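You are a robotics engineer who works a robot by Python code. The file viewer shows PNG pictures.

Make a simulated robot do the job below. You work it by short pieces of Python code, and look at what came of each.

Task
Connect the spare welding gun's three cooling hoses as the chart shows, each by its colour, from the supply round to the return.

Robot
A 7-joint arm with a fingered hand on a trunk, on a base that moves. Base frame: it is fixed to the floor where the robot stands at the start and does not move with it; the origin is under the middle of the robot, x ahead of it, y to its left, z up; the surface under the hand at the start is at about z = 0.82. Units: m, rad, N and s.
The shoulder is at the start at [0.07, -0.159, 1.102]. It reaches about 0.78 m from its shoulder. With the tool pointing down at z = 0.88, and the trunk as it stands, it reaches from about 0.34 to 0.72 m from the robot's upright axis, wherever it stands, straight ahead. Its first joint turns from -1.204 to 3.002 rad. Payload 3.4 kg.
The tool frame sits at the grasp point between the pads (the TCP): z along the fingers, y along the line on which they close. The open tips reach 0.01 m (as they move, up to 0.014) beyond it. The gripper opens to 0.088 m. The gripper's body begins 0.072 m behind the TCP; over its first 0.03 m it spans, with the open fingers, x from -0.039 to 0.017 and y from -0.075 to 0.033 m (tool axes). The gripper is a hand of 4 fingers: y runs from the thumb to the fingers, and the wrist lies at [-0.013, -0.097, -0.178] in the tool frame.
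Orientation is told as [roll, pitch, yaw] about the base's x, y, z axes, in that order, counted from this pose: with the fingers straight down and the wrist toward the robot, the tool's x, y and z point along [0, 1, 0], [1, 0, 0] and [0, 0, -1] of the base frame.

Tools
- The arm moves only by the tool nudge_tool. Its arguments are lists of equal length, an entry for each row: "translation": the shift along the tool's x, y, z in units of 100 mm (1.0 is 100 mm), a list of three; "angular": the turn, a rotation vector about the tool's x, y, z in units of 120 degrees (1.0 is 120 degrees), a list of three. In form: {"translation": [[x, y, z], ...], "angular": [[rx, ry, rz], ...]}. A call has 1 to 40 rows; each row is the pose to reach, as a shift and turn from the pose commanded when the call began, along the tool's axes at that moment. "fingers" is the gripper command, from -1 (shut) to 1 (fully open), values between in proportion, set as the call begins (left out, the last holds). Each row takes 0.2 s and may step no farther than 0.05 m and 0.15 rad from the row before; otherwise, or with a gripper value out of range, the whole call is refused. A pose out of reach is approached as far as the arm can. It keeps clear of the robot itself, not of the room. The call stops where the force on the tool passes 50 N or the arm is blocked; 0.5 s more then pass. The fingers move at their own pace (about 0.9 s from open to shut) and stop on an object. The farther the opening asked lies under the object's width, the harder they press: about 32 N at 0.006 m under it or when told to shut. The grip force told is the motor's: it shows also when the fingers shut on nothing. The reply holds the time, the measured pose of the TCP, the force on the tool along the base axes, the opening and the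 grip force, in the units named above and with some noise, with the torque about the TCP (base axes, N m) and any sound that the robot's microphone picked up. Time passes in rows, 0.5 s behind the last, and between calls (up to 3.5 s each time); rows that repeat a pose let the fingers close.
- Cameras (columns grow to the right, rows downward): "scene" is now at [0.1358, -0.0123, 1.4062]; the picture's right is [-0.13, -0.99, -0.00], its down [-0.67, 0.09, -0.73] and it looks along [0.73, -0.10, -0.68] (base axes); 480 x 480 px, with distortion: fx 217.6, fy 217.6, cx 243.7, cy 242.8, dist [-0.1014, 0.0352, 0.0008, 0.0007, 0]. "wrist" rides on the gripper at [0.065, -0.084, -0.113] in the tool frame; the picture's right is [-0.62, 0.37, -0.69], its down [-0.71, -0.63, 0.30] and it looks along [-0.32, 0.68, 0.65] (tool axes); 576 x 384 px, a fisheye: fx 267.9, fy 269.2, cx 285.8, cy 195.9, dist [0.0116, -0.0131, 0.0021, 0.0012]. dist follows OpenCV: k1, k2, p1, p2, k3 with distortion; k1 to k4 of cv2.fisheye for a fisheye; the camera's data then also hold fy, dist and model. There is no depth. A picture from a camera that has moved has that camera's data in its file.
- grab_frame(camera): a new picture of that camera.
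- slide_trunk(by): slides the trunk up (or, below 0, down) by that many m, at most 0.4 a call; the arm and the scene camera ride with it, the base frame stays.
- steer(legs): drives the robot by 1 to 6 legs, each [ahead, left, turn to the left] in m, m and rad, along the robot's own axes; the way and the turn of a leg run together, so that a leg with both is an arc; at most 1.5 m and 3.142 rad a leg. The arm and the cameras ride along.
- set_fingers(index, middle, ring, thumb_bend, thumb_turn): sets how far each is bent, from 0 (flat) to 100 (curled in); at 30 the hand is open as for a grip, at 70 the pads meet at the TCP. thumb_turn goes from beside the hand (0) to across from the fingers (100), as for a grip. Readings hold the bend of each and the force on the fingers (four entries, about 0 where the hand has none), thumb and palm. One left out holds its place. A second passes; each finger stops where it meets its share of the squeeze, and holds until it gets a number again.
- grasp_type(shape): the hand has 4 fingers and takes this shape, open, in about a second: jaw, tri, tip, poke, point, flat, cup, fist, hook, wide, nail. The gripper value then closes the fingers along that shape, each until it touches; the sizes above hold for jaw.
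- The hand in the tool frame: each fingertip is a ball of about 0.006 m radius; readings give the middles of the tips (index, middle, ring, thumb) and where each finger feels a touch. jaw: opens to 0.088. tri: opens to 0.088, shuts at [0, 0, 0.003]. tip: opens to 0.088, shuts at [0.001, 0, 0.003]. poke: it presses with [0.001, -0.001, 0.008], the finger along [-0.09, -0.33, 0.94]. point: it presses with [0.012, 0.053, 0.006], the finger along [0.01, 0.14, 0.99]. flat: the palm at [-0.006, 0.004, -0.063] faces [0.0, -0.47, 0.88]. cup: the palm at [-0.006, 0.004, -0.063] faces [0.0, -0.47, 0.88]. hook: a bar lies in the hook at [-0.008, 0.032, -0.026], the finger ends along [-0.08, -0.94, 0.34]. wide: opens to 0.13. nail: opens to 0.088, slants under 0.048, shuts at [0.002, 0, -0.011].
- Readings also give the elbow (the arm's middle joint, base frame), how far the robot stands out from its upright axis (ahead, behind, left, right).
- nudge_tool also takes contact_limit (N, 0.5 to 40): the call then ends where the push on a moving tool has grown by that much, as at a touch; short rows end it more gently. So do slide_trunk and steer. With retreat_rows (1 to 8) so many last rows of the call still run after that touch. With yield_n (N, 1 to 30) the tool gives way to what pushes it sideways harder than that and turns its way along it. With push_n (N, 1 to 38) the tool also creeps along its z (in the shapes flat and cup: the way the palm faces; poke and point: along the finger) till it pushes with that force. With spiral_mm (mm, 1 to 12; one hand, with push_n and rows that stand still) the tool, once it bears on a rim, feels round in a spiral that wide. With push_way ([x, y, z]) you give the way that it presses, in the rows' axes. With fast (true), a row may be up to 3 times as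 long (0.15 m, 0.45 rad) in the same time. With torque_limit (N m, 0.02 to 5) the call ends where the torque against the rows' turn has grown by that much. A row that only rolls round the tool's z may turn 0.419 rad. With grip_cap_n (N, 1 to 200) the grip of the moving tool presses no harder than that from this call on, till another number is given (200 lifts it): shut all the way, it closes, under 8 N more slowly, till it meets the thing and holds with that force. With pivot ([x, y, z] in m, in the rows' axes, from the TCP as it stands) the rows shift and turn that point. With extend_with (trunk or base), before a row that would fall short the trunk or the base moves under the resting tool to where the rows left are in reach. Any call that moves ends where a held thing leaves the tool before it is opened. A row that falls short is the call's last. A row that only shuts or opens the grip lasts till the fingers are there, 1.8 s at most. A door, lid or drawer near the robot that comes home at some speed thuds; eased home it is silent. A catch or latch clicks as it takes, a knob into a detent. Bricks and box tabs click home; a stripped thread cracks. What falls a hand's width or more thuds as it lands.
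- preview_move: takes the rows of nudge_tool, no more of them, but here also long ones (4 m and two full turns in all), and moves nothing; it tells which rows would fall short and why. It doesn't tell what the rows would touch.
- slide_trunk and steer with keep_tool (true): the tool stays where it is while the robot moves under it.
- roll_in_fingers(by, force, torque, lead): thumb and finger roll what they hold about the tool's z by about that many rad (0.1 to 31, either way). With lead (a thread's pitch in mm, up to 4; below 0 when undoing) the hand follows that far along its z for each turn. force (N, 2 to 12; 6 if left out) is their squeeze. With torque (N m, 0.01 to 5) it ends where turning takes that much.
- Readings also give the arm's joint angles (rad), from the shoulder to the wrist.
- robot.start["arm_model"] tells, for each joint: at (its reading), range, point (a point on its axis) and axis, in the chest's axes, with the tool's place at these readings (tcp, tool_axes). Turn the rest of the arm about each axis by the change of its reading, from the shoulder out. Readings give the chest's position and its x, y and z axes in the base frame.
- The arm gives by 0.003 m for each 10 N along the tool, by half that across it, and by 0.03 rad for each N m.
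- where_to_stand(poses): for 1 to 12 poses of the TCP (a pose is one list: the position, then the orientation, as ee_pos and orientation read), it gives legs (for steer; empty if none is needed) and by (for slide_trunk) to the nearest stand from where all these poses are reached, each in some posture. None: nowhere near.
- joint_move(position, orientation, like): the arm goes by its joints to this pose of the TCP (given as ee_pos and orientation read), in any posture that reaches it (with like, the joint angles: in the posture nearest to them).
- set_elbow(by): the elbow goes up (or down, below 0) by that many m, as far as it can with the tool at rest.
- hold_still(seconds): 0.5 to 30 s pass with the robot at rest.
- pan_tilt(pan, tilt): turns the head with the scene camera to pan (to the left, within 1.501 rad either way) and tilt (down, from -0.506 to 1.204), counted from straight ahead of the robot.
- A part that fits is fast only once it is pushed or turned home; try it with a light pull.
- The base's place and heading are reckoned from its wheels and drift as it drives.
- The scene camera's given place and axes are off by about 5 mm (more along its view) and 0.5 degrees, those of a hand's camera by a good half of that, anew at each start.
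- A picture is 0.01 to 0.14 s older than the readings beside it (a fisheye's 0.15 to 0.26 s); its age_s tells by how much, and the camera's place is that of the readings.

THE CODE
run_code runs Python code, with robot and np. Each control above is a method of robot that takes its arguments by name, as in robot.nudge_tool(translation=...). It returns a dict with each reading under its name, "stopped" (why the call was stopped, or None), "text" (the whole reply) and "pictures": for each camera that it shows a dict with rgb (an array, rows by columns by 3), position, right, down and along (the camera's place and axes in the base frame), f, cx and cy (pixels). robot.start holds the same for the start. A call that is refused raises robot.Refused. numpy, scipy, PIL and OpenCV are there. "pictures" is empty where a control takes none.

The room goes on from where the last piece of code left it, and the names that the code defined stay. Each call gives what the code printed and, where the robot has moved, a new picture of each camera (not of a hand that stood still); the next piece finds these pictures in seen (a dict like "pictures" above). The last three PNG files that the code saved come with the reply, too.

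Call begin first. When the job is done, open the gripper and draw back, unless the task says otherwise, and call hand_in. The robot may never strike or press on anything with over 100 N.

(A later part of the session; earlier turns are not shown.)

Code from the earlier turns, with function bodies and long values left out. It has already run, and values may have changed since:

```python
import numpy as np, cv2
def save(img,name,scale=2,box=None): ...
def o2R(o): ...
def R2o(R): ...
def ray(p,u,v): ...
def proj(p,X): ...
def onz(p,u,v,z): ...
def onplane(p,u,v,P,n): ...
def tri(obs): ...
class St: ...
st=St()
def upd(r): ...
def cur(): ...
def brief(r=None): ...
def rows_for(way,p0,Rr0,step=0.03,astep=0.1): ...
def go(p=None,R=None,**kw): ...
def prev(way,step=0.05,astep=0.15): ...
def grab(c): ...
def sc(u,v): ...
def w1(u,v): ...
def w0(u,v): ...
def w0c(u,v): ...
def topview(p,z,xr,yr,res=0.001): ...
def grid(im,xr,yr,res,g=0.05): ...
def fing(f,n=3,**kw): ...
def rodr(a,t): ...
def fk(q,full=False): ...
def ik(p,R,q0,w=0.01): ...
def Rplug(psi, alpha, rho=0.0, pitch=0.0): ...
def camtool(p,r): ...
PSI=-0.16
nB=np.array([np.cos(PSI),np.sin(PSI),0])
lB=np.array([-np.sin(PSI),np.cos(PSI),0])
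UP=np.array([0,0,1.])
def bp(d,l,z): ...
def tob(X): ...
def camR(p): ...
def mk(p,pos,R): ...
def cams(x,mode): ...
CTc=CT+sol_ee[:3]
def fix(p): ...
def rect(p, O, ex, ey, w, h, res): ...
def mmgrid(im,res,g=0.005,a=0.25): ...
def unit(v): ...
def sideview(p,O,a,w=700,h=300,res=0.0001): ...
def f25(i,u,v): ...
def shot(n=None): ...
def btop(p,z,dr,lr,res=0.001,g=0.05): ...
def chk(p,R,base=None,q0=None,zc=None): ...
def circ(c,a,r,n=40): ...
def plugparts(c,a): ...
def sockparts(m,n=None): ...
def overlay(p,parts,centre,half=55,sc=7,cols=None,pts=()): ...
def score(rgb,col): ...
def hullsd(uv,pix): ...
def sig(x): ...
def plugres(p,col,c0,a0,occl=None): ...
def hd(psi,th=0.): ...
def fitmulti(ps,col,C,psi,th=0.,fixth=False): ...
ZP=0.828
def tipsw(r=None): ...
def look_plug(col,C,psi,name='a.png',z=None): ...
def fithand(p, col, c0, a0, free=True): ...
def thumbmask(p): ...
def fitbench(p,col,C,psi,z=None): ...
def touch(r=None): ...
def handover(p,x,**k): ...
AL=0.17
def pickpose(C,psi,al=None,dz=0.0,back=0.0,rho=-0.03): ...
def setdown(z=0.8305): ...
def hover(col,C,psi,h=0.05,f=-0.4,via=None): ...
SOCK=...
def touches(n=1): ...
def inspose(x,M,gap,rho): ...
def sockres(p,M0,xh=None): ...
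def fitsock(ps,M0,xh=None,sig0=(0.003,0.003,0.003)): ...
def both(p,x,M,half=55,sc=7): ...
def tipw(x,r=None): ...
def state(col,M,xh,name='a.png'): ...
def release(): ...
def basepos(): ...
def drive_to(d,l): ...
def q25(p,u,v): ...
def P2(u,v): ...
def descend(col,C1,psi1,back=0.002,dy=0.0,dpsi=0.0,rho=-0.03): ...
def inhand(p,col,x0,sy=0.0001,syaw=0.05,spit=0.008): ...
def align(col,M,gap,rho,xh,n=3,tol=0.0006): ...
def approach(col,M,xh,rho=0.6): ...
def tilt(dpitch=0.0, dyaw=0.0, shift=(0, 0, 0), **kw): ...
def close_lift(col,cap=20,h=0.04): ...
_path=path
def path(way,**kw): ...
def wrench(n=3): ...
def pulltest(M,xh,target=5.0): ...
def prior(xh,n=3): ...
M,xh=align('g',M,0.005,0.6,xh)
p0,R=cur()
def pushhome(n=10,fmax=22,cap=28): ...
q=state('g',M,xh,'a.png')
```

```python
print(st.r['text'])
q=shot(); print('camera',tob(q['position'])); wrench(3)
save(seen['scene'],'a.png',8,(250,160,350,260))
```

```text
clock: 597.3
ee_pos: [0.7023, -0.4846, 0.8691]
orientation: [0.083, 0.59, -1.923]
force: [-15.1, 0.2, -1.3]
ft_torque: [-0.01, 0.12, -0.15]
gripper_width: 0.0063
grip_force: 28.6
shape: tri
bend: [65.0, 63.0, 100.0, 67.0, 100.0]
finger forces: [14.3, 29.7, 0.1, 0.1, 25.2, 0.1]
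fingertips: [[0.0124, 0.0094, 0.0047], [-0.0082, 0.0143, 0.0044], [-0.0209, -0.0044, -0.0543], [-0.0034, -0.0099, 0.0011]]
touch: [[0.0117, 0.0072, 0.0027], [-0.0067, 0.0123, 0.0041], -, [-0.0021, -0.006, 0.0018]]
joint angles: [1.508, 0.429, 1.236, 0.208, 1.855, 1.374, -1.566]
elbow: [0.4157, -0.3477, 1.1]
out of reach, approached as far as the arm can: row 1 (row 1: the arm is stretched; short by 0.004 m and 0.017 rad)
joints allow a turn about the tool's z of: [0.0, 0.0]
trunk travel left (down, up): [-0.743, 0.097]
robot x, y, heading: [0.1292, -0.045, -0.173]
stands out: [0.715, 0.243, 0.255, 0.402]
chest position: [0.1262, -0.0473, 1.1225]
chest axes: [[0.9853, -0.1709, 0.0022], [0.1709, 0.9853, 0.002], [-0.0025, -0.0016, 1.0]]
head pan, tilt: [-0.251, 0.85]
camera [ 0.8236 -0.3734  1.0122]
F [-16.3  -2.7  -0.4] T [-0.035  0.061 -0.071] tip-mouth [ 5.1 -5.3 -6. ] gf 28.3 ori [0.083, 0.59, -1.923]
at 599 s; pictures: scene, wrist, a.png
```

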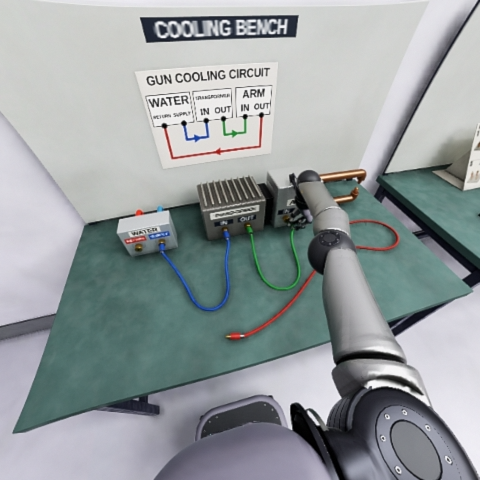

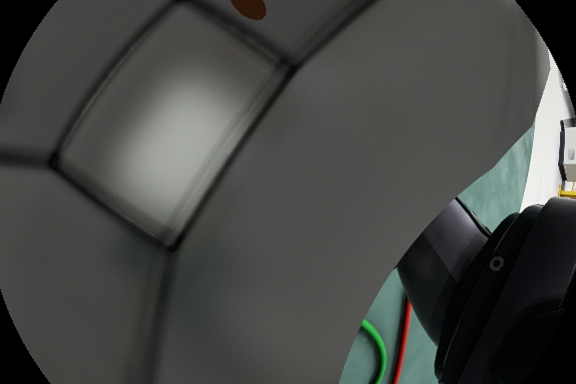

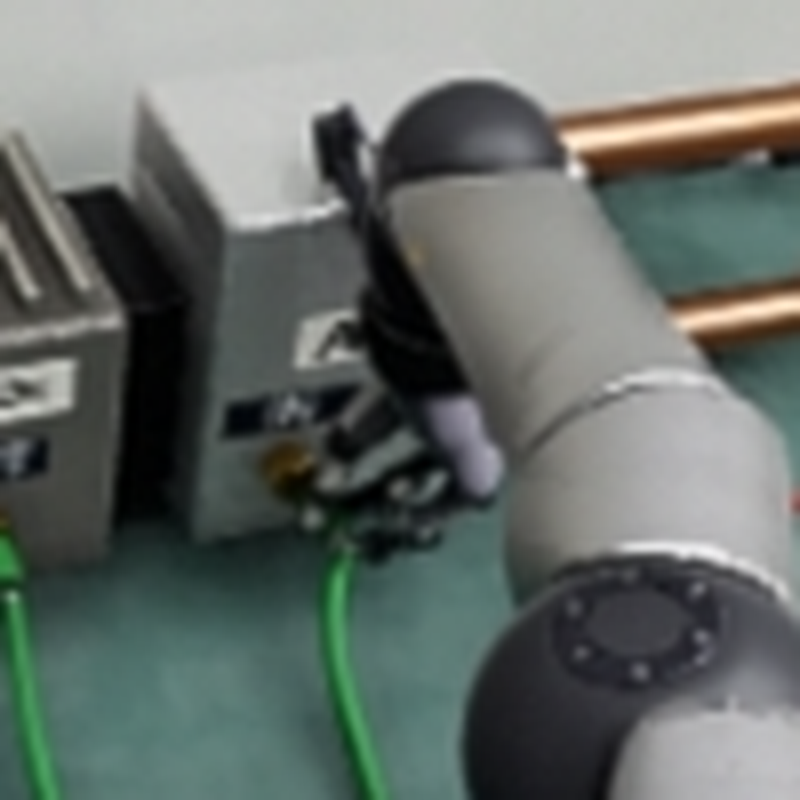

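```python
p0,R=cur()
r=_path([(p0-0.006*nB+0.001*UP,R)],step=0.001,hold=2); wrench(2)
p0,R=cur()
r=_path([(p0-0.02*nB+0.002*UP,R)],step=0.0015,contact_limit=10); wrench(2)
q=shot(); print('camera',tob(q['position'])); save(q,'a.png',6,(180,150,340,310))
```

```text
t 601.2 pos [0.6998, -0.4809, 0.8693] ori [0.091, 0.591, -1.927] F [-2.1, -3.2, -0.8] T [-0.06, 0.04, -0.14] w 0.0059 gf 27.8 stop None
   > mean force: [-2.52, -3.73, -0.89]
   > touch: [[0.0111, 0.0073, 0.0044], [-0.0064, 0.012, 0.0042], -, [-0.0012, -0.0055, 0.0021]]
   > joints allow a turn about the tool's z of: [0.0, -1.396]
F [-1.8 -3.5 -0.8] T [-0.02   0.023 -0.031] tip-mouth [ 2.1 -2.2 -5.5] gf 28.1 ori [0.091, 0.591, -1.927]
t 605.5 pos [0.6831, -0.4791, 0.8706] ori [0.091, 0.593, -1.919] F [-0.5, 1.0, -0.6] T [0.03, -0.03, -0.03] w 0.0053 gf 19.3 stop None
   > touch: [[0.006, 0.0082, 0.0034], [-0.0043, 0.0111, 0.0041], -, [-0.0006, -0.0068, 0.0033]]
   > joints allow a turn about the tool's z of: [0.175, -1.396]
F [-0.   0.2 -0.2] T [-0.012 -0.031  0.006] tip-mouth [-14.7  -2.9  -4.2] gf 19.2 ori [0.091, 0.593, -1.919]
camera [ 0.8029 -0.3715  1.014 ]
at 607 s; pictures: scene, wrist, a.png
```

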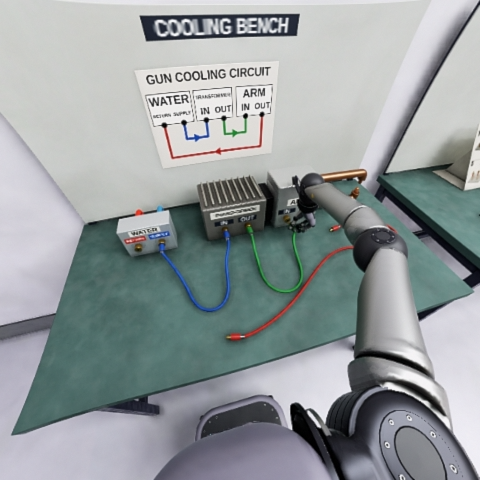

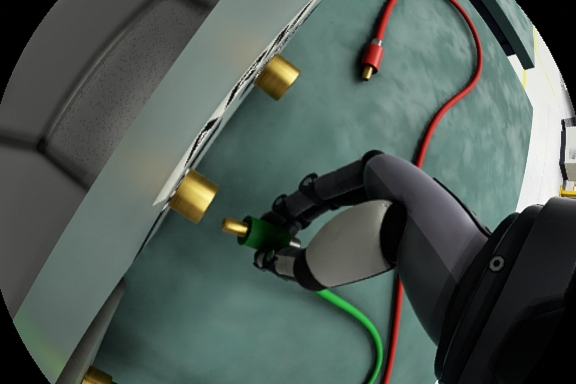

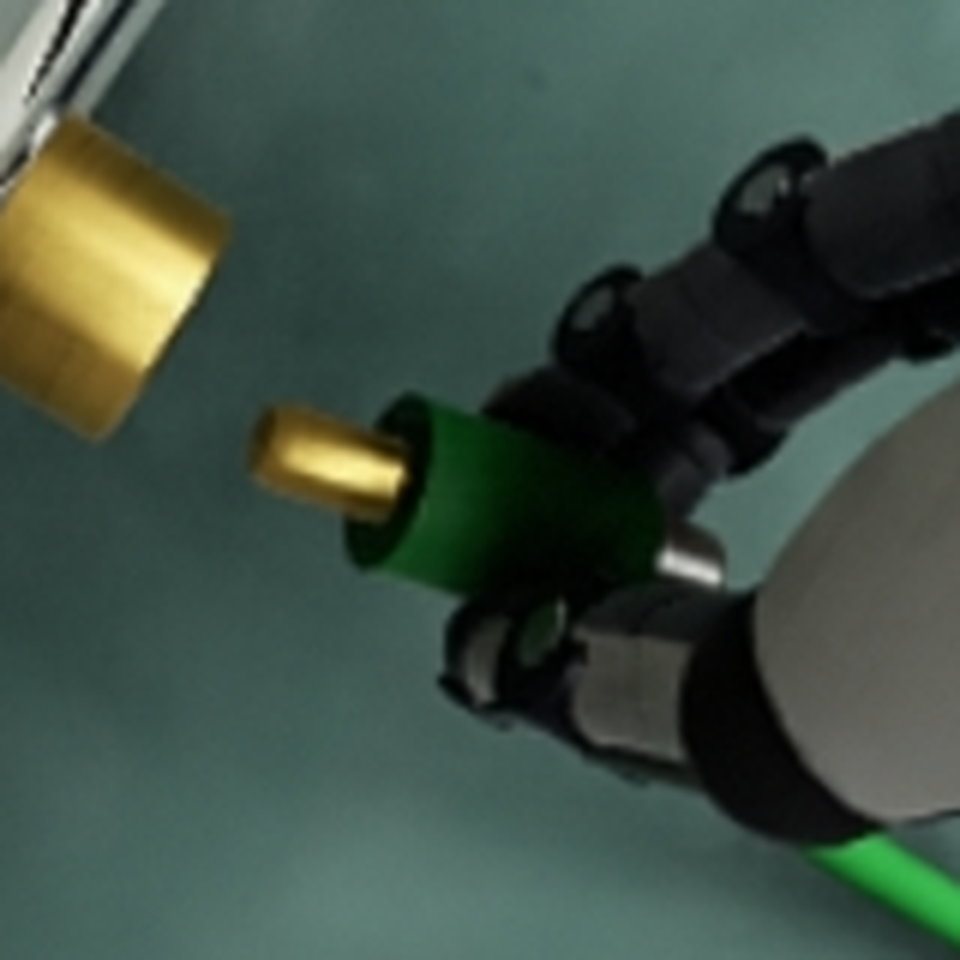

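```python
p0,R=cur()
r=path([(p0-0.04*nB,R),(bp(0.69,-0.38,0.86),Rplug(PSI,AL,0.1)),(bp(0.69,-0.38,0.842),Rplug(PSI,AL,-0.02))],step=0.008,astep=0.06)
setdown(0.833)
go(bp(0.64,-0.37,0.95),Rplug(0.3,AL))
r=upd(robot.steer(legs=[[0,-0.12,0.012]],keep_tool=True)); brief(); print(basepos())
pa=shot(); save(btop(pa,ZP,(0.5,0.85),(-0.6,-0.15),0.0005),'b.png',1)
```

```text
t 610.9 pos [0.6208, -0.4847, 0.8437] ori [0.171, -0.019, -1.728] F [0.2, -1.5, -0.5] T [0.0, 0.04, -0.03] w 0.0052 gf 19.6 stop None
   > touch: [[0.0064, 0.0081, 0.0034], [-0.0042, 0.0108, 0.0041], -, [0.0005, -0.0075, 0.0036]]
   > joints allow a turn about the tool's z of: [1.222, -1.745]
t 612.5 pos [0.6193, -0.4836, 0.832] ori [0.173, -0.019, -1.728] F [-0.3, -1.4, 0.7] T [-0.02, 0.04, 0.0] w 0.0052 gf 19.6 stop None
   > touch: [[0.0059, 0.0078, 0.0021], [-0.0039, 0.0111, 0.0038], -, [0.0001, -0.0063, 0.0025]]
   > joints allow a turn about the tool's z of: [1.222, -3.316]
t 617.1 pos [0.5747, -0.4677, 0.9502] ori [0.168, -0.006, -1.269] F [-1.0, -0.5, -0.2] T [-0.05, -0.01, 0.02] w 0.0272 gf 0.2 stop None
   > joints allow a turn about the tool's z of: [4.712, -1.222]
t 620.1 pos [0.5724, -0.4671, 0.9521] ori [0.166, -0.004, -1.274] F [-0.2, -0.2, 0.7] T [-0.02, -0.02, -0.05] w 0.0272 gf 0.0 stop None
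(array([ 0.1303, -0.1412]), 0.0)
at 621 s; pictures: scene, wrist, b.png
```

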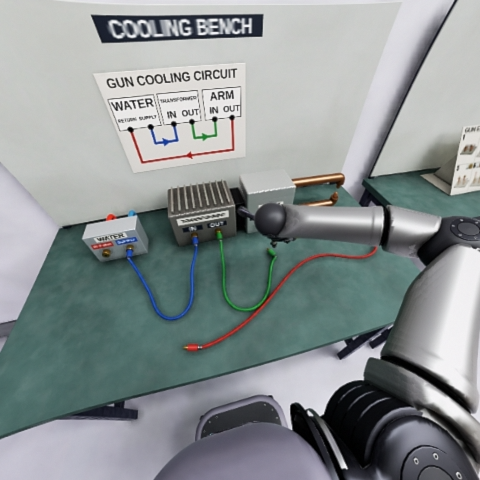

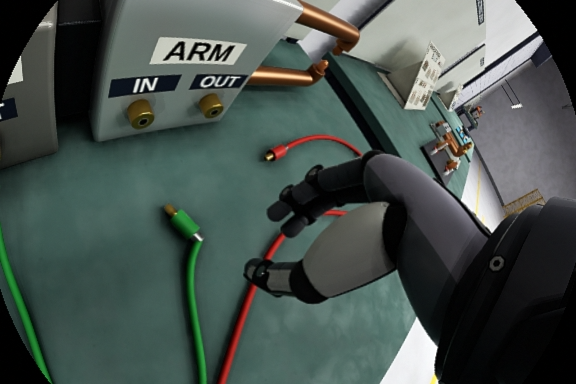

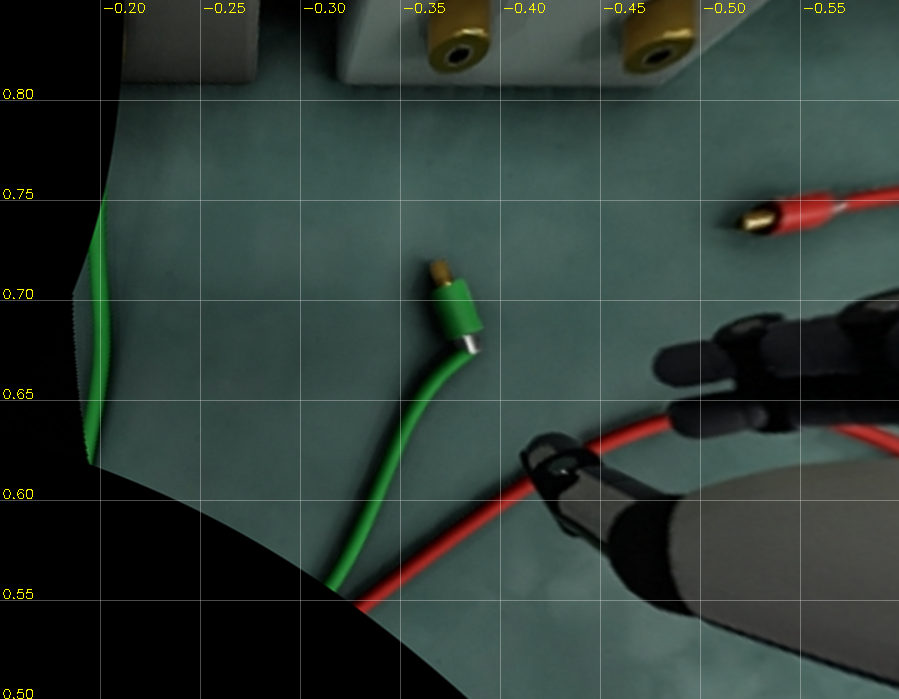

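```python
C,psi,e=fitbench(pa,'g',bp(0.695,-0.378,ZP),0.33+PSI); print(tob(C),psi-PSI,e)
C1,psi1=hover('g',C,psi,f=-0.42)
assert np.linalg.norm(C1-C)<0.008
C3,psi3=descend('g',C1,psi1,back=0.003,rho=-0.01)
def press(target=7.0):
    for i in range(4):
        f=st.r.get('mean force',st.r['force'])[2]
        if f>target-1: break
        p0,R=cur(); go(p0-min(0.002,(target-f)*0.0005)*UP,R,step=0.001,hold=3,quiet=True)
    brief()
press()
C3,psi3=look_plug('g',C3,psi3); p0,R=cur(); print('plug in tool',R.T@(C3-p0),'yaw',np.arctan2(*(R.T@hd(psi3))[1::-1]))
```

```text
[ 0.6944 -0.3779  0.828 ] 0.378498514200076 0.07651967370121428
t 621.8 pos [0.6207, -0.4632, 0.8775] ori [0.168, -0.028, -1.354] F [0.0, 0.7, 0.0] T [0.0, 0.02, 0.05] w 0.0271 gf 0.0 stop None
   > joints allow a turn about the tool's z of: [4.363, -1.571]
fit [ 0.6248 -0.4817  0.828 ] 0.227 moved mm 2.2 rms 0.1
fit [ 0.626 -0.484  0.828] 0.215 moved mm 2.6 rms 0.09
t 628.3 pos [0.6216, -0.4829, 0.8316] ori [0.169, -0.011, -1.353] F [-0.6, -0.9, 2.9] T [-0.03, -0.01, -0.01] w 0.0264 gf 0.0 stop stopped in row 14: the force on the tool changed by as much as was asked; the commanded pose now lies on the row's line, as far along as the tool got
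   > touch: [-, [-0.0104, 0.0161, 0.0103], -, -]
   > joints allow a turn about the tool's z of: [4.363, -4.014]
   > stopped in row 14: the force on the tool changed by as much as was asked; the commanded pose now lies on the row's line, as far along as the tool got
fit [ 0.6248 -0.4846  0.828 ] 0.276 moved mm 1.3 rms 0.15
plug in tool [0.0025 0.0024 0.0043] dpsi 0.060780859909302126
t 628.8 pos [0.6212, -0.4829, 0.8318] ori [0.169, -0.009, -1.355] F [-1.0, -1.0, 3.0] T [-0.05, 0.04, -0.02] w 0.026 gf 0.0 stop None
   > mean force: [-1.04, -0.4, 3.41]
   > touch: [-, [-0.0094, 0.0176, 0.01], -, -]
[0.8303 0.8275 0.8735 0.8293]
t 629.9 pos [0.6217, -0.4838, 0.8315] ori [0.172, -0.015, -1.353] F [1.2, 0.3, 5.9] T [-0.13, 0.04, 0.03] w 0.026 gf 0.0 stop None
   > mean force: [0.02, -0.38, 6.65]
   > touch: [-, [-0.0111, 0.0181, 0.01], -, -]
   > joints allow a turn about the tool's z of: [4.363, -4.014]
fit [ 0.6246 -0.4857  0.828 ] 0.267 moved mm 1.2 rms 0.14
plug in tool [0.0019 0.0024 0.0038] yaw -0.0495116325298626
at 630 s; pictures: scene, wrist, a.png
```

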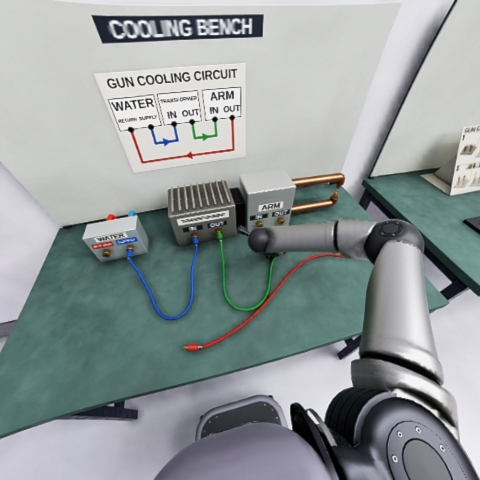

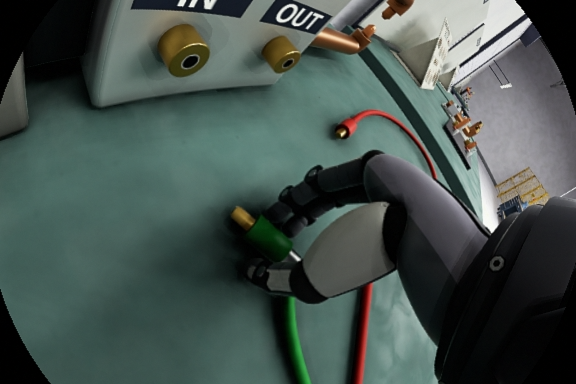

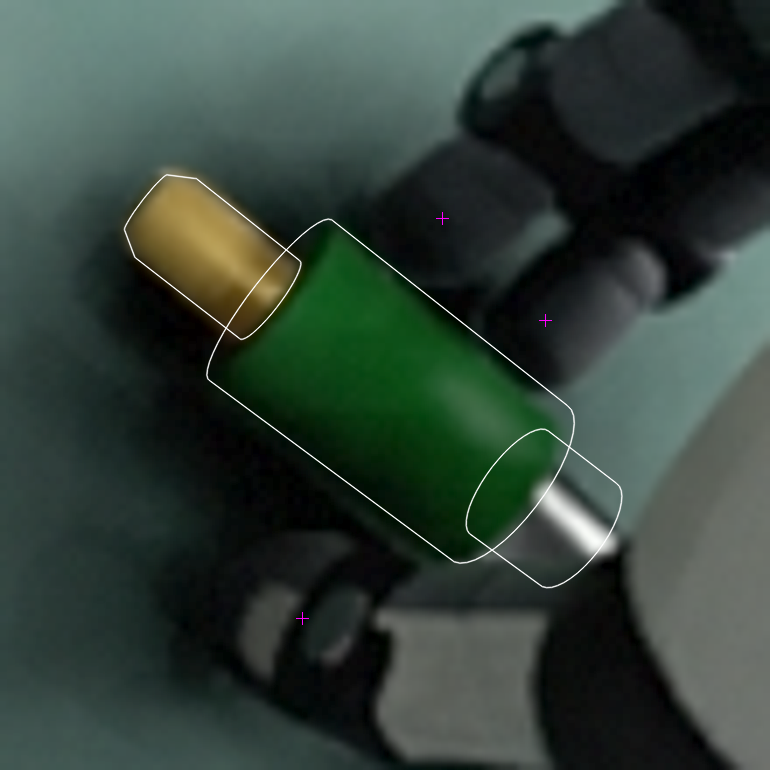

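```python
AL=0.13; PIT=0.14
p0,R=cur(); go(p0+0.006*UP,R,step=0.002,quiet=True)
p,R=pickpose(C3,psi3-0.04,back=0.003,rho=-0.03)
p=p-0.0012*R[:,1]
go(p+0.004*UP,R,step=0.002,astep=0.02,quiet=True)
r=go(p-0.004*UP,R,step=0.0015,contact_limit=6); press(5)
C3,psi3=look_plug('g',C3,psi3,'b.png'); p0,R=cur(); print('plug in tool',R.T@(C3-p0),'yaw',np.arctan2(*(R.T@hd(psi3))[1::-1]))
xh=close_lift('g')
```

```text
t 634.6 pos [0.6222, -0.4851, 0.8309] ori [0.13, -0.034, -1.343] F [1.0, 1.4, 2.5] T [0.05, 0.02, -0.02] w 0.0269 gf 0.2 stop stopped in row 6: the force on the tool changed by as much as was asked; the commanded pose now lies on the row's line, as far along as the tool got
   > touch: [-, -, -, [-0.0045, -0.0212, 0.0088]]
   > joints allow a turn about the tool's z of: [2.094, -3.665]
   > stopped in row 6: the force on the tool changed by as much as was asked; the commanded pose now lies on the row's line, as far along as the tool got
t 635.9 pos [0.6219, -0.4855, 0.8308] ori [0.131, -0.034, -1.344] F [1.3, 1.5, 3.9] T [0.1, 0.03, -0.02] w 0.0269 gf 0.1 stop None
   > mean force: [0.46, 0.69, 4.86]
   > touch: [-, [-0.0113, 0.017, 0.009], -, [-0.0042, -0.0213, 0.0098]]
   > joints allow a turn about the tool's z of: [1.92, -3.665]
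fit [ 0.6258 -0.4861  0.828 ] 0.306 moved mm 1.2 rms 0.19
plug in tool [0.0032 0.0015 0.0033] yaw -0.07945922287474098
t 639.1 pos [0.6217, -0.4852, 0.8304] ori [0.128, -0.037, -1.345] F [0.4, -0.4, 3.9] T [-0.01, 0.01, -0.01] w 0.0105 gf 20.2 stop None
   > mean force: [0.27, 0.71, 3.58]
   > touch: [[0.0067, 0.0072, 0.003], [-0.0074, 0.0069, 0.003], -, [-0.0006, -0.0098, 0.0039]]
   > joints allow a turn about the tool's z of: [1.92, -3.665]
in hand [ 0.0024  0.001   0.0043 -0.0461  0.1294] tip [ 0.0279 -0.0001  0.0077] rms 0.193
  centre height on bench 0.8264523755002371
t 642.1 pos [0.6205, -0.4861, 0.871] ori [0.128, -0.037, -1.345] F [-0.6, 0.8, -0.8] T [0.01, -0.01, -0.01] w 0.0107 gf 20.0 stop None
   > touch: [[0.0059, 0.0072, 0.0034], [-0.0085, 0.0072, 0.0023], -, [0.0008, -0.0099, 0.0018]]
   > joints allow a turn about the tool's z of: [4.538, -1.571]
touch [ 0.0058  0.0069  0.0033 -0.0081  0.0072  0.0024  0.0001 -0.0104  0.0019] yaw by touch -0.017 y0 -0.0006
in hand [ 0.003  -0.0006  0.0029 -0.0269  0.1398] tip [ 0.0285 -0.0013  0.0065] rms 0.169
at 644 s; pictures: scene, wrist, b.png, a.png
```

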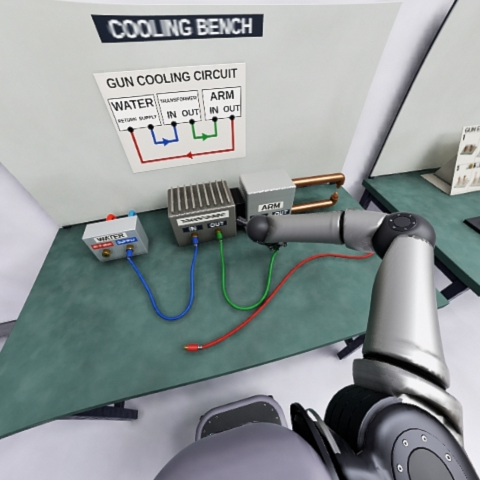

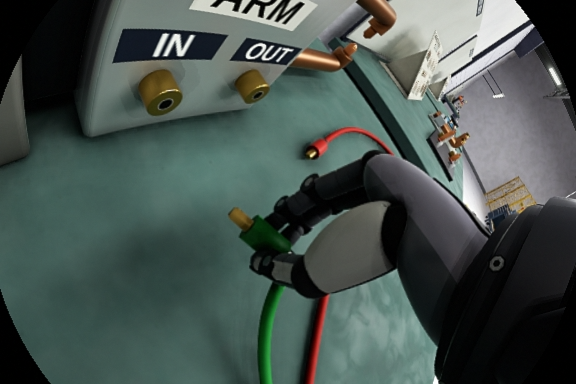

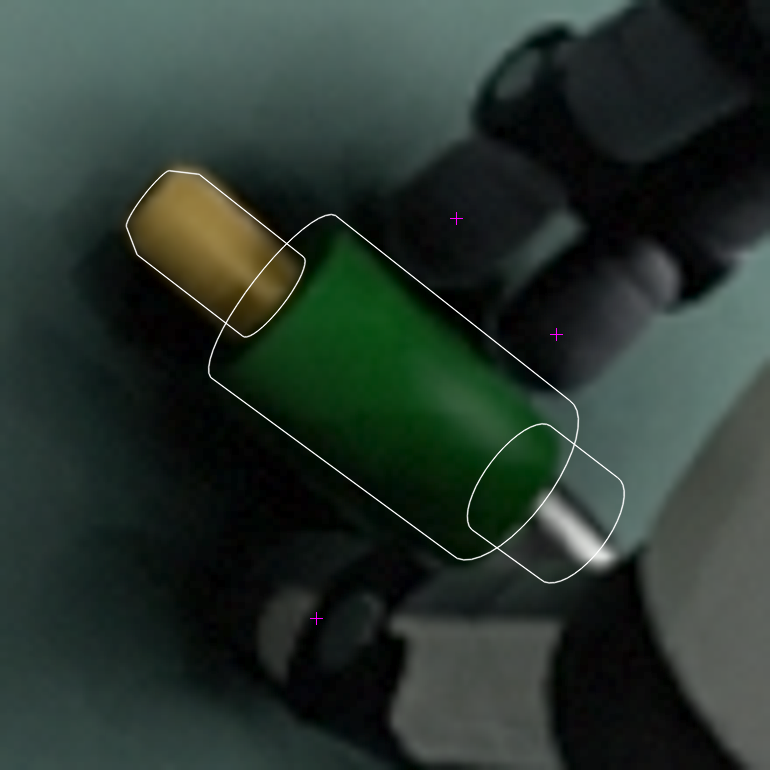

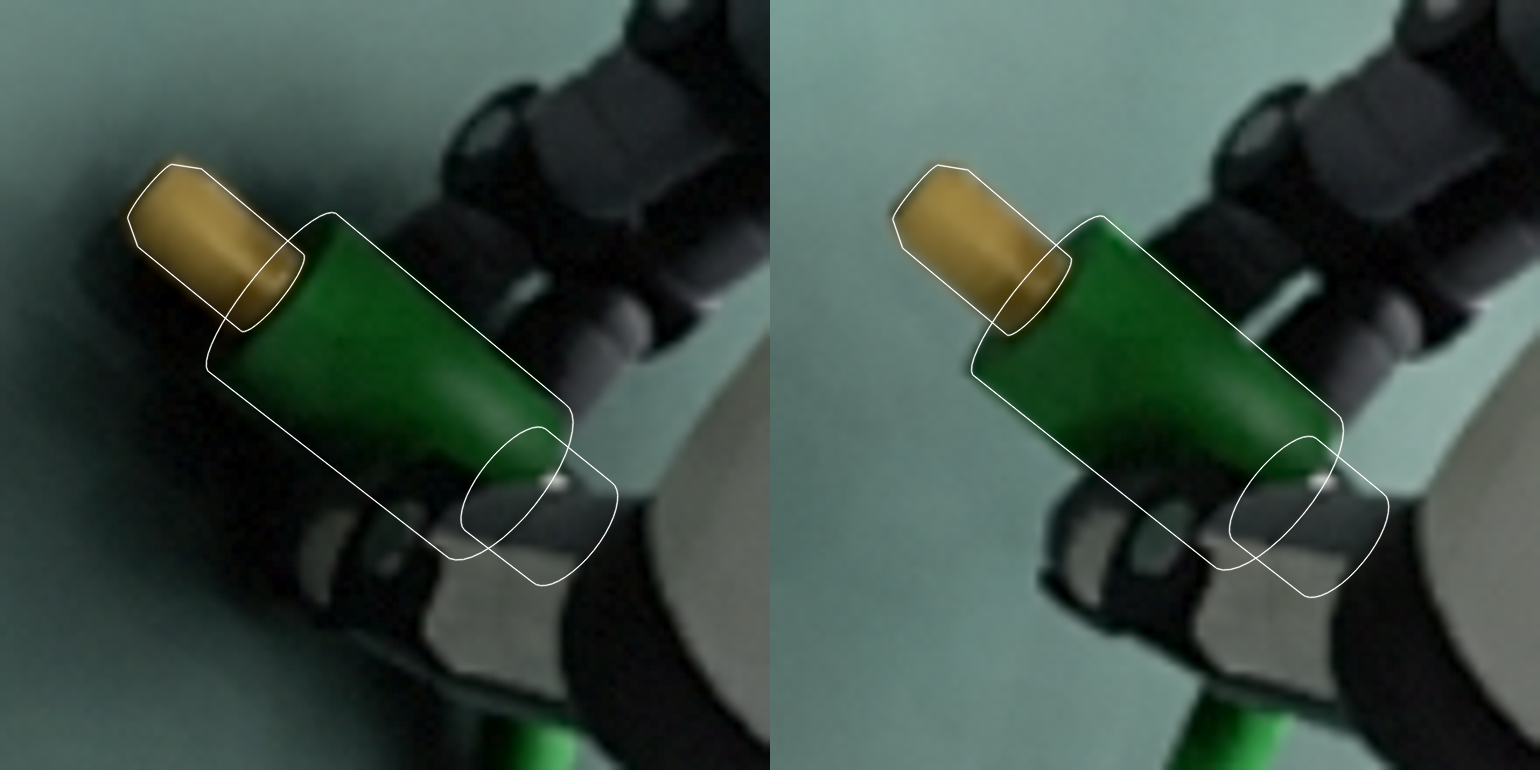

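```python
M=bp(0.793,-0.362,0.8688)
M,xh=approach('g',M,xh)
M[2]=0.8685
M,xh=align('g',M,0.006,0.6,xh,n=2)
```

```text
touch [ 0.0061  0.006   0.0031 -0.0082  0.0069  0.0017 -0.001  -0.0104  0.0019] yaw by touch -0.063 y0 -0.0011
in hand [ 0.0027 -0.0011  0.0025 -0.0497  0.1407] tip [ 0.0282 -0.0023  0.0061] rms 0.166
t 648.3 pos [0.6532, -0.4731, 0.8698] ori [0.133, 0.106, -1.776] F [-0.2, 0.0, -0.2] T [-0.05, -0.02, -0.01] w 0.0094 gf 19.9 stop None
   > touch: [[0.0068, 0.006, 0.0025], [-0.0059, 0.0062, 0.0034], -, [-0.0012, -0.0104, 0.0031]]
   > joints allow a turn about the tool's z of: [1.047, -1.92]
t 651.0 pos [0.6687, -0.4768, 0.8691] ori [0.113, 0.592, -1.783] F [0.2, 0.1, -0.8] T [0.0, 0.01, 0.0] w 0.0089 gf 14.1 stop None
   > touch: [[0.0091, 0.0064, 0.0037], [-0.0078, 0.007, 0.003], -, [0.0, -0.0101, 0.0034]]
   > joints allow a turn about the tool's z of: [0.698, -1.396]
in hand [ 0.0038 -0.0011  0.0036 -0.0253  0.1391] tip [ 0.0293 -0.0017  0.0071] rms 0.177
socket [ 0.793  -0.3626  0.8691] shift mm [-0.  -0.6  0.3] rad 0.0117 rms 0.125
socket [ 0.792  -0.3621  0.869 ] shift mm [-1.  -0.1  0.2] rad 0.0116 rms 0.071
socket [ 0.7922 -0.3621  0.8702] shift mm [-0.8 -0.1  1.4] rad 0.0115 rms 0.107
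touch [ 0.0075  0.006   0.0032 -0.0081  0.006   0.0035 -0.0002 -0.01    0.0028] yaw by touch 0.0 y0 -0.0009
in hand [ 0.0032 -0.0008  0.0039 -0.0022  0.1392] tip [ 0.0287 -0.0009  0.0075] rms 0.189
socket [ 0.7901 -0.3623  0.8685] shift mm [-2.1 -0.2  0. ] rad 0.0116 rms 0.089
   tip - mouth (d,l,z) mm [-6.1 -0.1 -2.2] axis [ 0.9997 -0.0204 -0.0162] camera [ 0.8037 -0.3655  1.0138]
in hand [ 0.003  -0.0008  0.0043 -0.0082  0.1394] tip [ 0.0286 -0.0011  0.0079] rms 0.199
socket [ 0.7927 -0.361   0.8686] shift mm [2.7 1.3 0. ] rad 0.0116 rms 0.087
   tip - mouth (d,l,z) mm [-6.1  0.7  0.4] axis [1.     0.0055 0.0018] camera [ 0.8043 -0.3628  1.0169]
at 656 s; pictures: scene, wrist, a.png
```

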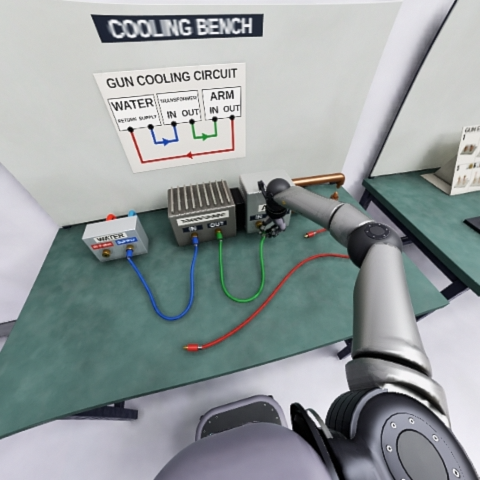

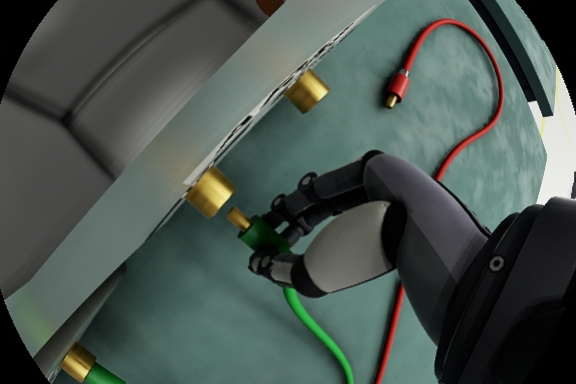

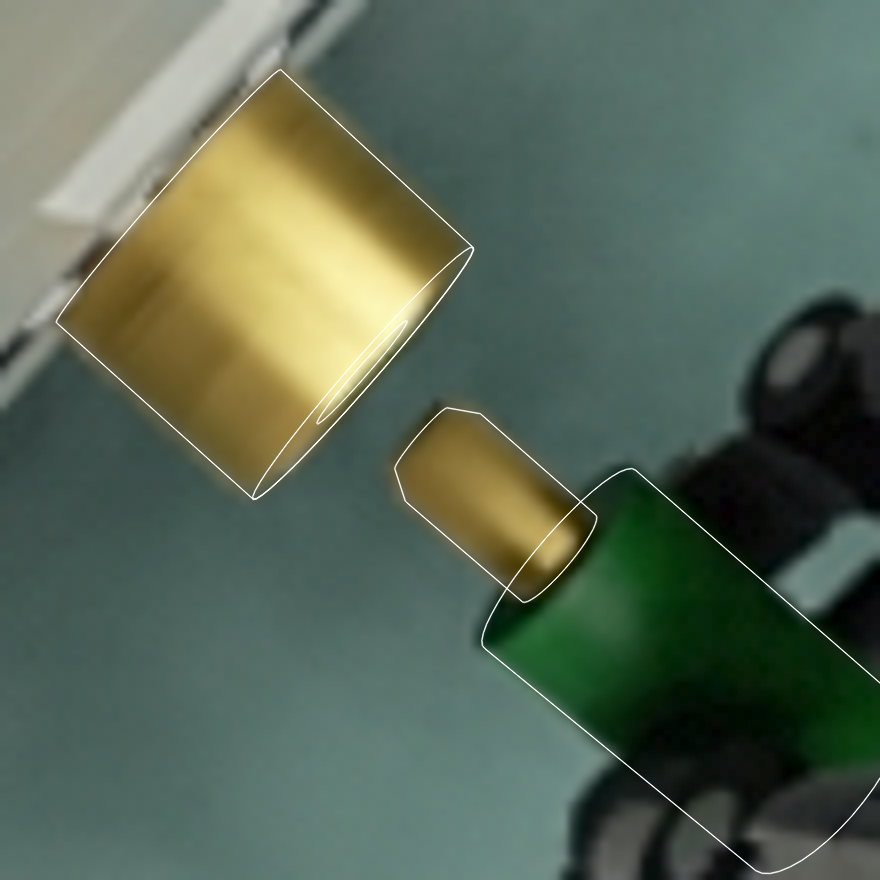

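```python
p0,R=cur(); go(p0-0.0015*UP-0.0005*lB,R,step=0.001,quiet=True)
p0,R=cur(); r=go(p0+0.014*nB,R,step=0.001,contact_limit=5)
q=state('g',M,xh,'b.png'); print('camera',tob(q['position'])); wrench(4)
```

```text
t 660.5 pos [0.699, -0.4833, 0.8723] ori [0.136, 0.599, -1.734] F [-2.4, 0.5, -0.2] T [-0.02, 0.02, 0.03] w 0.0095 gf 20.4 stop stopped in row 14: the force on the tool changed by as much as was asked; the commanded pose now lies on the row's line, as far along as the tool got
   > touch: [[0.006, 0.0055, 0.0037], [-0.0076, 0.0057, 0.0017], -, [0.0005, -0.0109, 0.0031]]
   > joints allow a turn about the tool's z of: [0.349, -1.396]
   > stopped in row 14: the force on the tool changed by as much as was asked; the commanded pose now lies on the row's line, as far along as the tool got
tip - mouth mm [ 3.7 -1.7  1.1] meanF [-2.2 -0.2 -0.5] gf 20.1 touch [[0.0056, 0.0067, 0.0034], [-0.0069, 0.0065, 0.0024], None, [0.0005, -0.0109, 0.0023]]
camera [ 0.8141 -0.3652  1.0176]
F [-2.2 -0.2 -1. ] T [-0.003 -0.008  0.022] tip-mouth [ 3.7 -1.7  1.2] gf 20.4 ori [0.136, 0.599, -1.734]
at 663 s; pictures: scene, wrist, b.png
```

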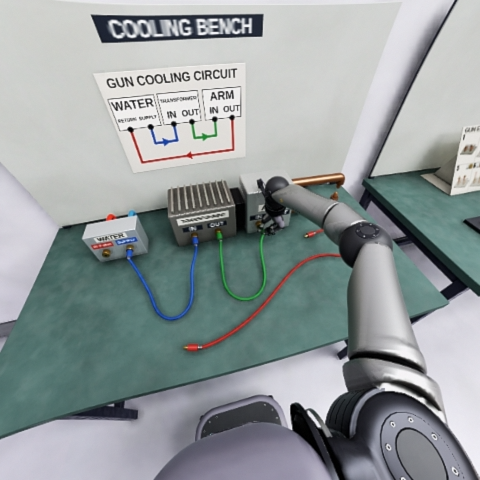

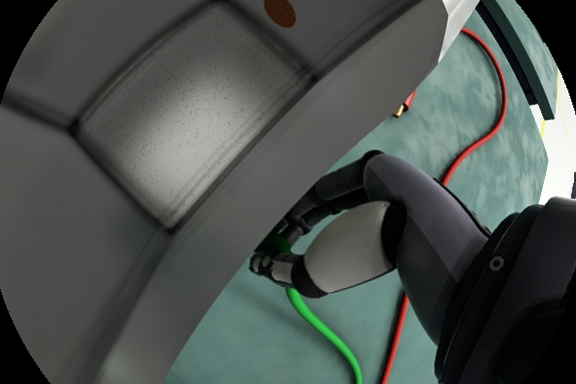

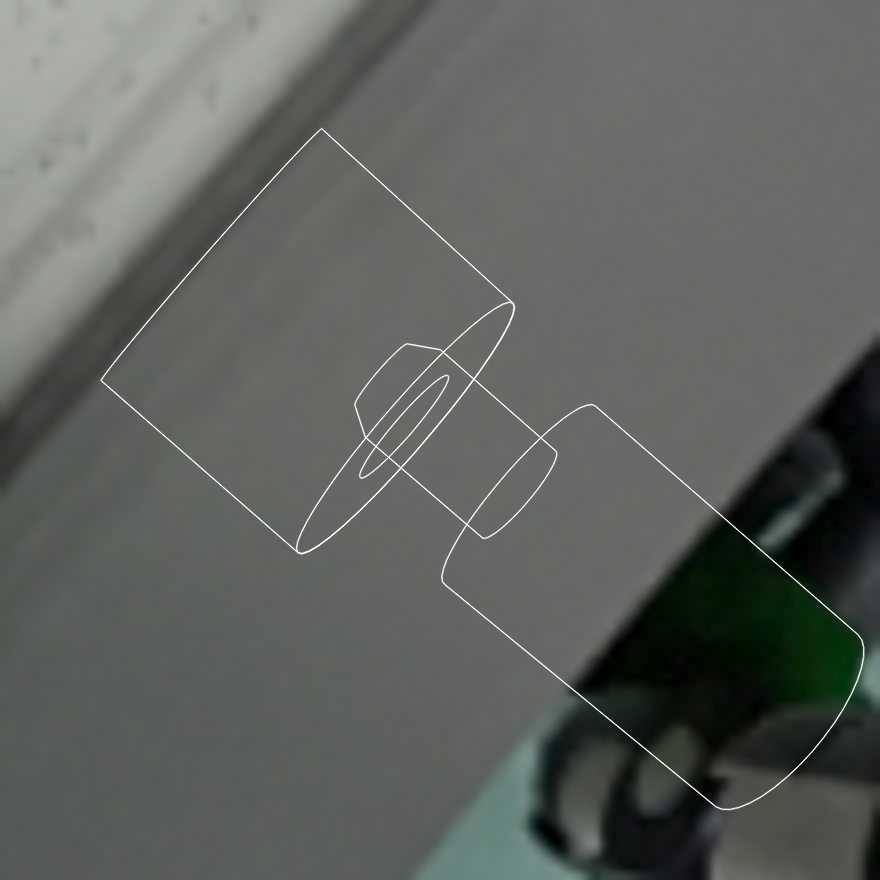

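```python
def tyaw():
    t=st.r.get('touch')
    if not t or t[0] is None or t[1] is None: return np.nan
    return (t[0][1]-t[1][1])/(t[0][0]-t[1][0])
def wrench(n=3):
    Fs=[];Ts=[];Ps=[];Y=[]
    for i in range(n):
        r=upd(robot.hold_still(seconds=0.5)); Fs.append(r.get('mean force',r['force'])); Ts.append(r['ft_torque']); Ps.append(r['ee_pos']); Y.append(tyaw())
        if 'heard' in r['text']: print('   heard in rest:',r['text'].split('heard')[-1]); st.snap=True
    F=np.mean(Fs,0); T=np.mean(Ts,0); p=np.mean(Ps,0); st.yaw=np.mean(Y)
    tip,a=tipw(xh); piv=tip-0.005*a
    Tm=T-np.cross(piv-p,F)
    print('F',tob(F).round(1),'T',tob(Tm).round(3),'tip-mouth',(tob(tip-M)*1000).round(1),'gf',r['grip_force'],'ori',r['orientation'],'yaw in hand %.2f'%st.yaw,'camz %.4f'%(p+o2R(r['orientation'])@CTc)[2])
    return tob(F),tob(Tm)
def pushhome(n=10,fmax=21,cap=22,maxrot=0.07):
    st.snap=False; corr=(0,0,0,0); step=0.0025; tot=np.zeros(2)
    for i in range(n):
        r=tilt(corr[0],corr[1],(step,corr[2],corr[3]),contact_limit=14,quiet=True,grip_cap_n=cap); tot+=corr[:2]
        if 'heard' in r['text']: print('   heard',r['text'].split('heard')[-1]); st.snap=True
        if r['stopped']: print('   ',r['stopped'])
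        F,T=wrench(4)
        if st.snap or F[0]<-fmax or st.r['grip_force']<5 or np.abs(T).max()>0.3 or not abs(st.yaw)<0.17 or np.abs(tot).max()>maxrot: break
        db=lambda v,t: np.sign(v)*max(abs(v)-t,0)
        corr=(np.clip(db(T[1],0.015)*0.7,-.02,.02),np.clip(db(T[2],0.015)*0.5,-.02,.02),np.clip(db(F[1],0.6)*0.0004,-.001,.001),np.clip(db(F[2],0.6)*0.0004,-.001,.001))
        step=0.0025 if F[0]>-15 else 0.0015
    return st.snap
ok=pushhome()
```

```text
F [-3.9 -1.1 -1. ] T [ 0.004 -0.006  0.009] tip-mouth [ 5.4 -1.9 -0.6] gf 22.4 ori [0.135, 0.598, -1.733] yaw in hand -0.03 camz 1.0159
F [-6.5 -0.  -0.9] T [-0.005 -0.01   0.009] tip-mouth [ 5.5 -1.5 -0.6] gf 22.2 ori [0.133, 0.599, -1.737] yaw in hand -0.04 camz 1.0159
F [-9.1 -0.3 -0.1] T [ 0.012 -0.033 -0.01 ] tip-mouth [ 8.1 -1.2 -0.1] gf 22.0 ori [0.134, 0.597, -1.735] yaw in hand -0.05 camz 1.0165
F [-10.5  -0.1  -0.1] T [-0.002 -0.03   0.004] tip-mouth [ 8.8 -2.   0.4] gf 21.6 ori [0.146, 0.604, -1.726] yaw in hand 0.00 camz 1.0170
F [-14.6   0.3   0.2] T [ 0.    -0.005 -0.03 ] tip-mouth [11.1 -1.3 -2.2] gf 21.8 ori [0.159, 0.606, -1.717] yaw in hand 0.02 camz 1.0147
   heard : snap
F [-11.5   0.3  -0.5] T [ 0.02  -0.018 -0.016] tip-mouth [13.2  0.2 -0.9] gf 22.0 ori [0.163, 0.603, -1.719] yaw in hand 0.06 camz 1.0161
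at 682 s; pictures: scene, wrist
```

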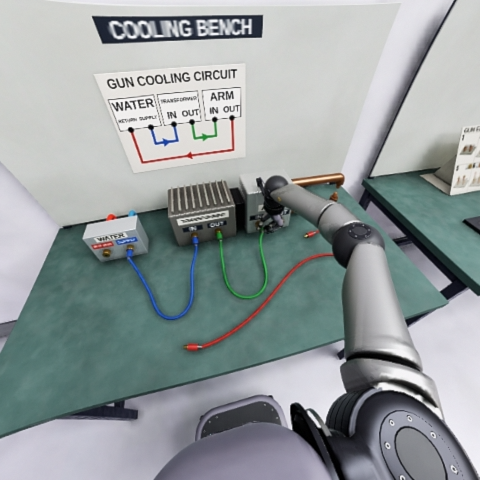

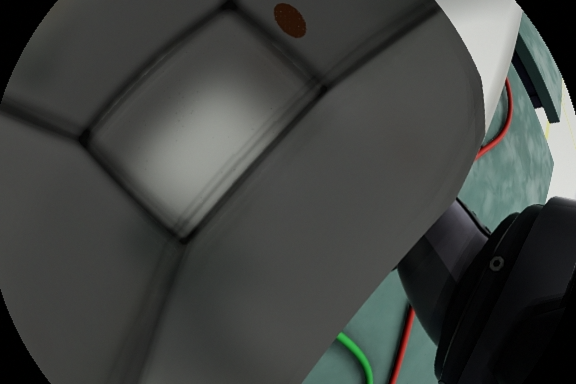

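```python
f=pulltest(M,xh)
assert f>3.5
release(); SOCK['ain']=M
r=go(bp(0.66,-0.44,0.94),Rplug(0.7,0.2)); pa=shot()
save(btop(pa,ZP,(0.5,0.85),(-0.75,-0.25),0.0005),'b.png',1); save(pa,'a.png',2.5)
```

```text
depth 13.0 F [-8.2  1.2 -0.3] gf 21.6 False None
  depth 12.4 F [-4.8  1.1  0.8] gf 22.4 False None
  depth 12.8 F [0.7 1.2 1.9] gf 22.0 False None
  depth 11.5 F [3.6 0.6 1.2] gf 21.6 False None
  depth 11.1 F [5.1 2.3 1.3] gf 21.7 False None
t 690.6 pos [0.7067, -0.4825, 0.8701] ori [0.168, 0.605, -1.721] F [-0.4, -0.5, -0.7] T [-0.02, -0.01, 0.01] w 0.0301 gf 0.0 stop None
   > mean force: [0.64, 0.16, 0.49]
   > joints allow a turn about the tool's z of: [0.349, -1.396]
t 694.1 pos [0.654, -0.5029, 0.9101] ori [0.17, 0.605, -1.721] F [0.0, 0.5, -0.5] T [-0.02, 0.0, -0.03] w 0.0301 gf 0.0 stop None
   > joints allow a turn about the tool's z of: [0.873, -1.396]
t 697.0 pos [0.5811, -0.5409, 0.9413] ori [0.197, -0.002, -0.874] F [-0.8, 0.2, -0.3] T [0.02, 0.03, -0.02] w 0.0301 gf 0.2 stop None
   > joints allow a turn about the tool's z of: [5.061, -0.873]
at 697 s; pictures: scene, wrist, b.png, a.png
```

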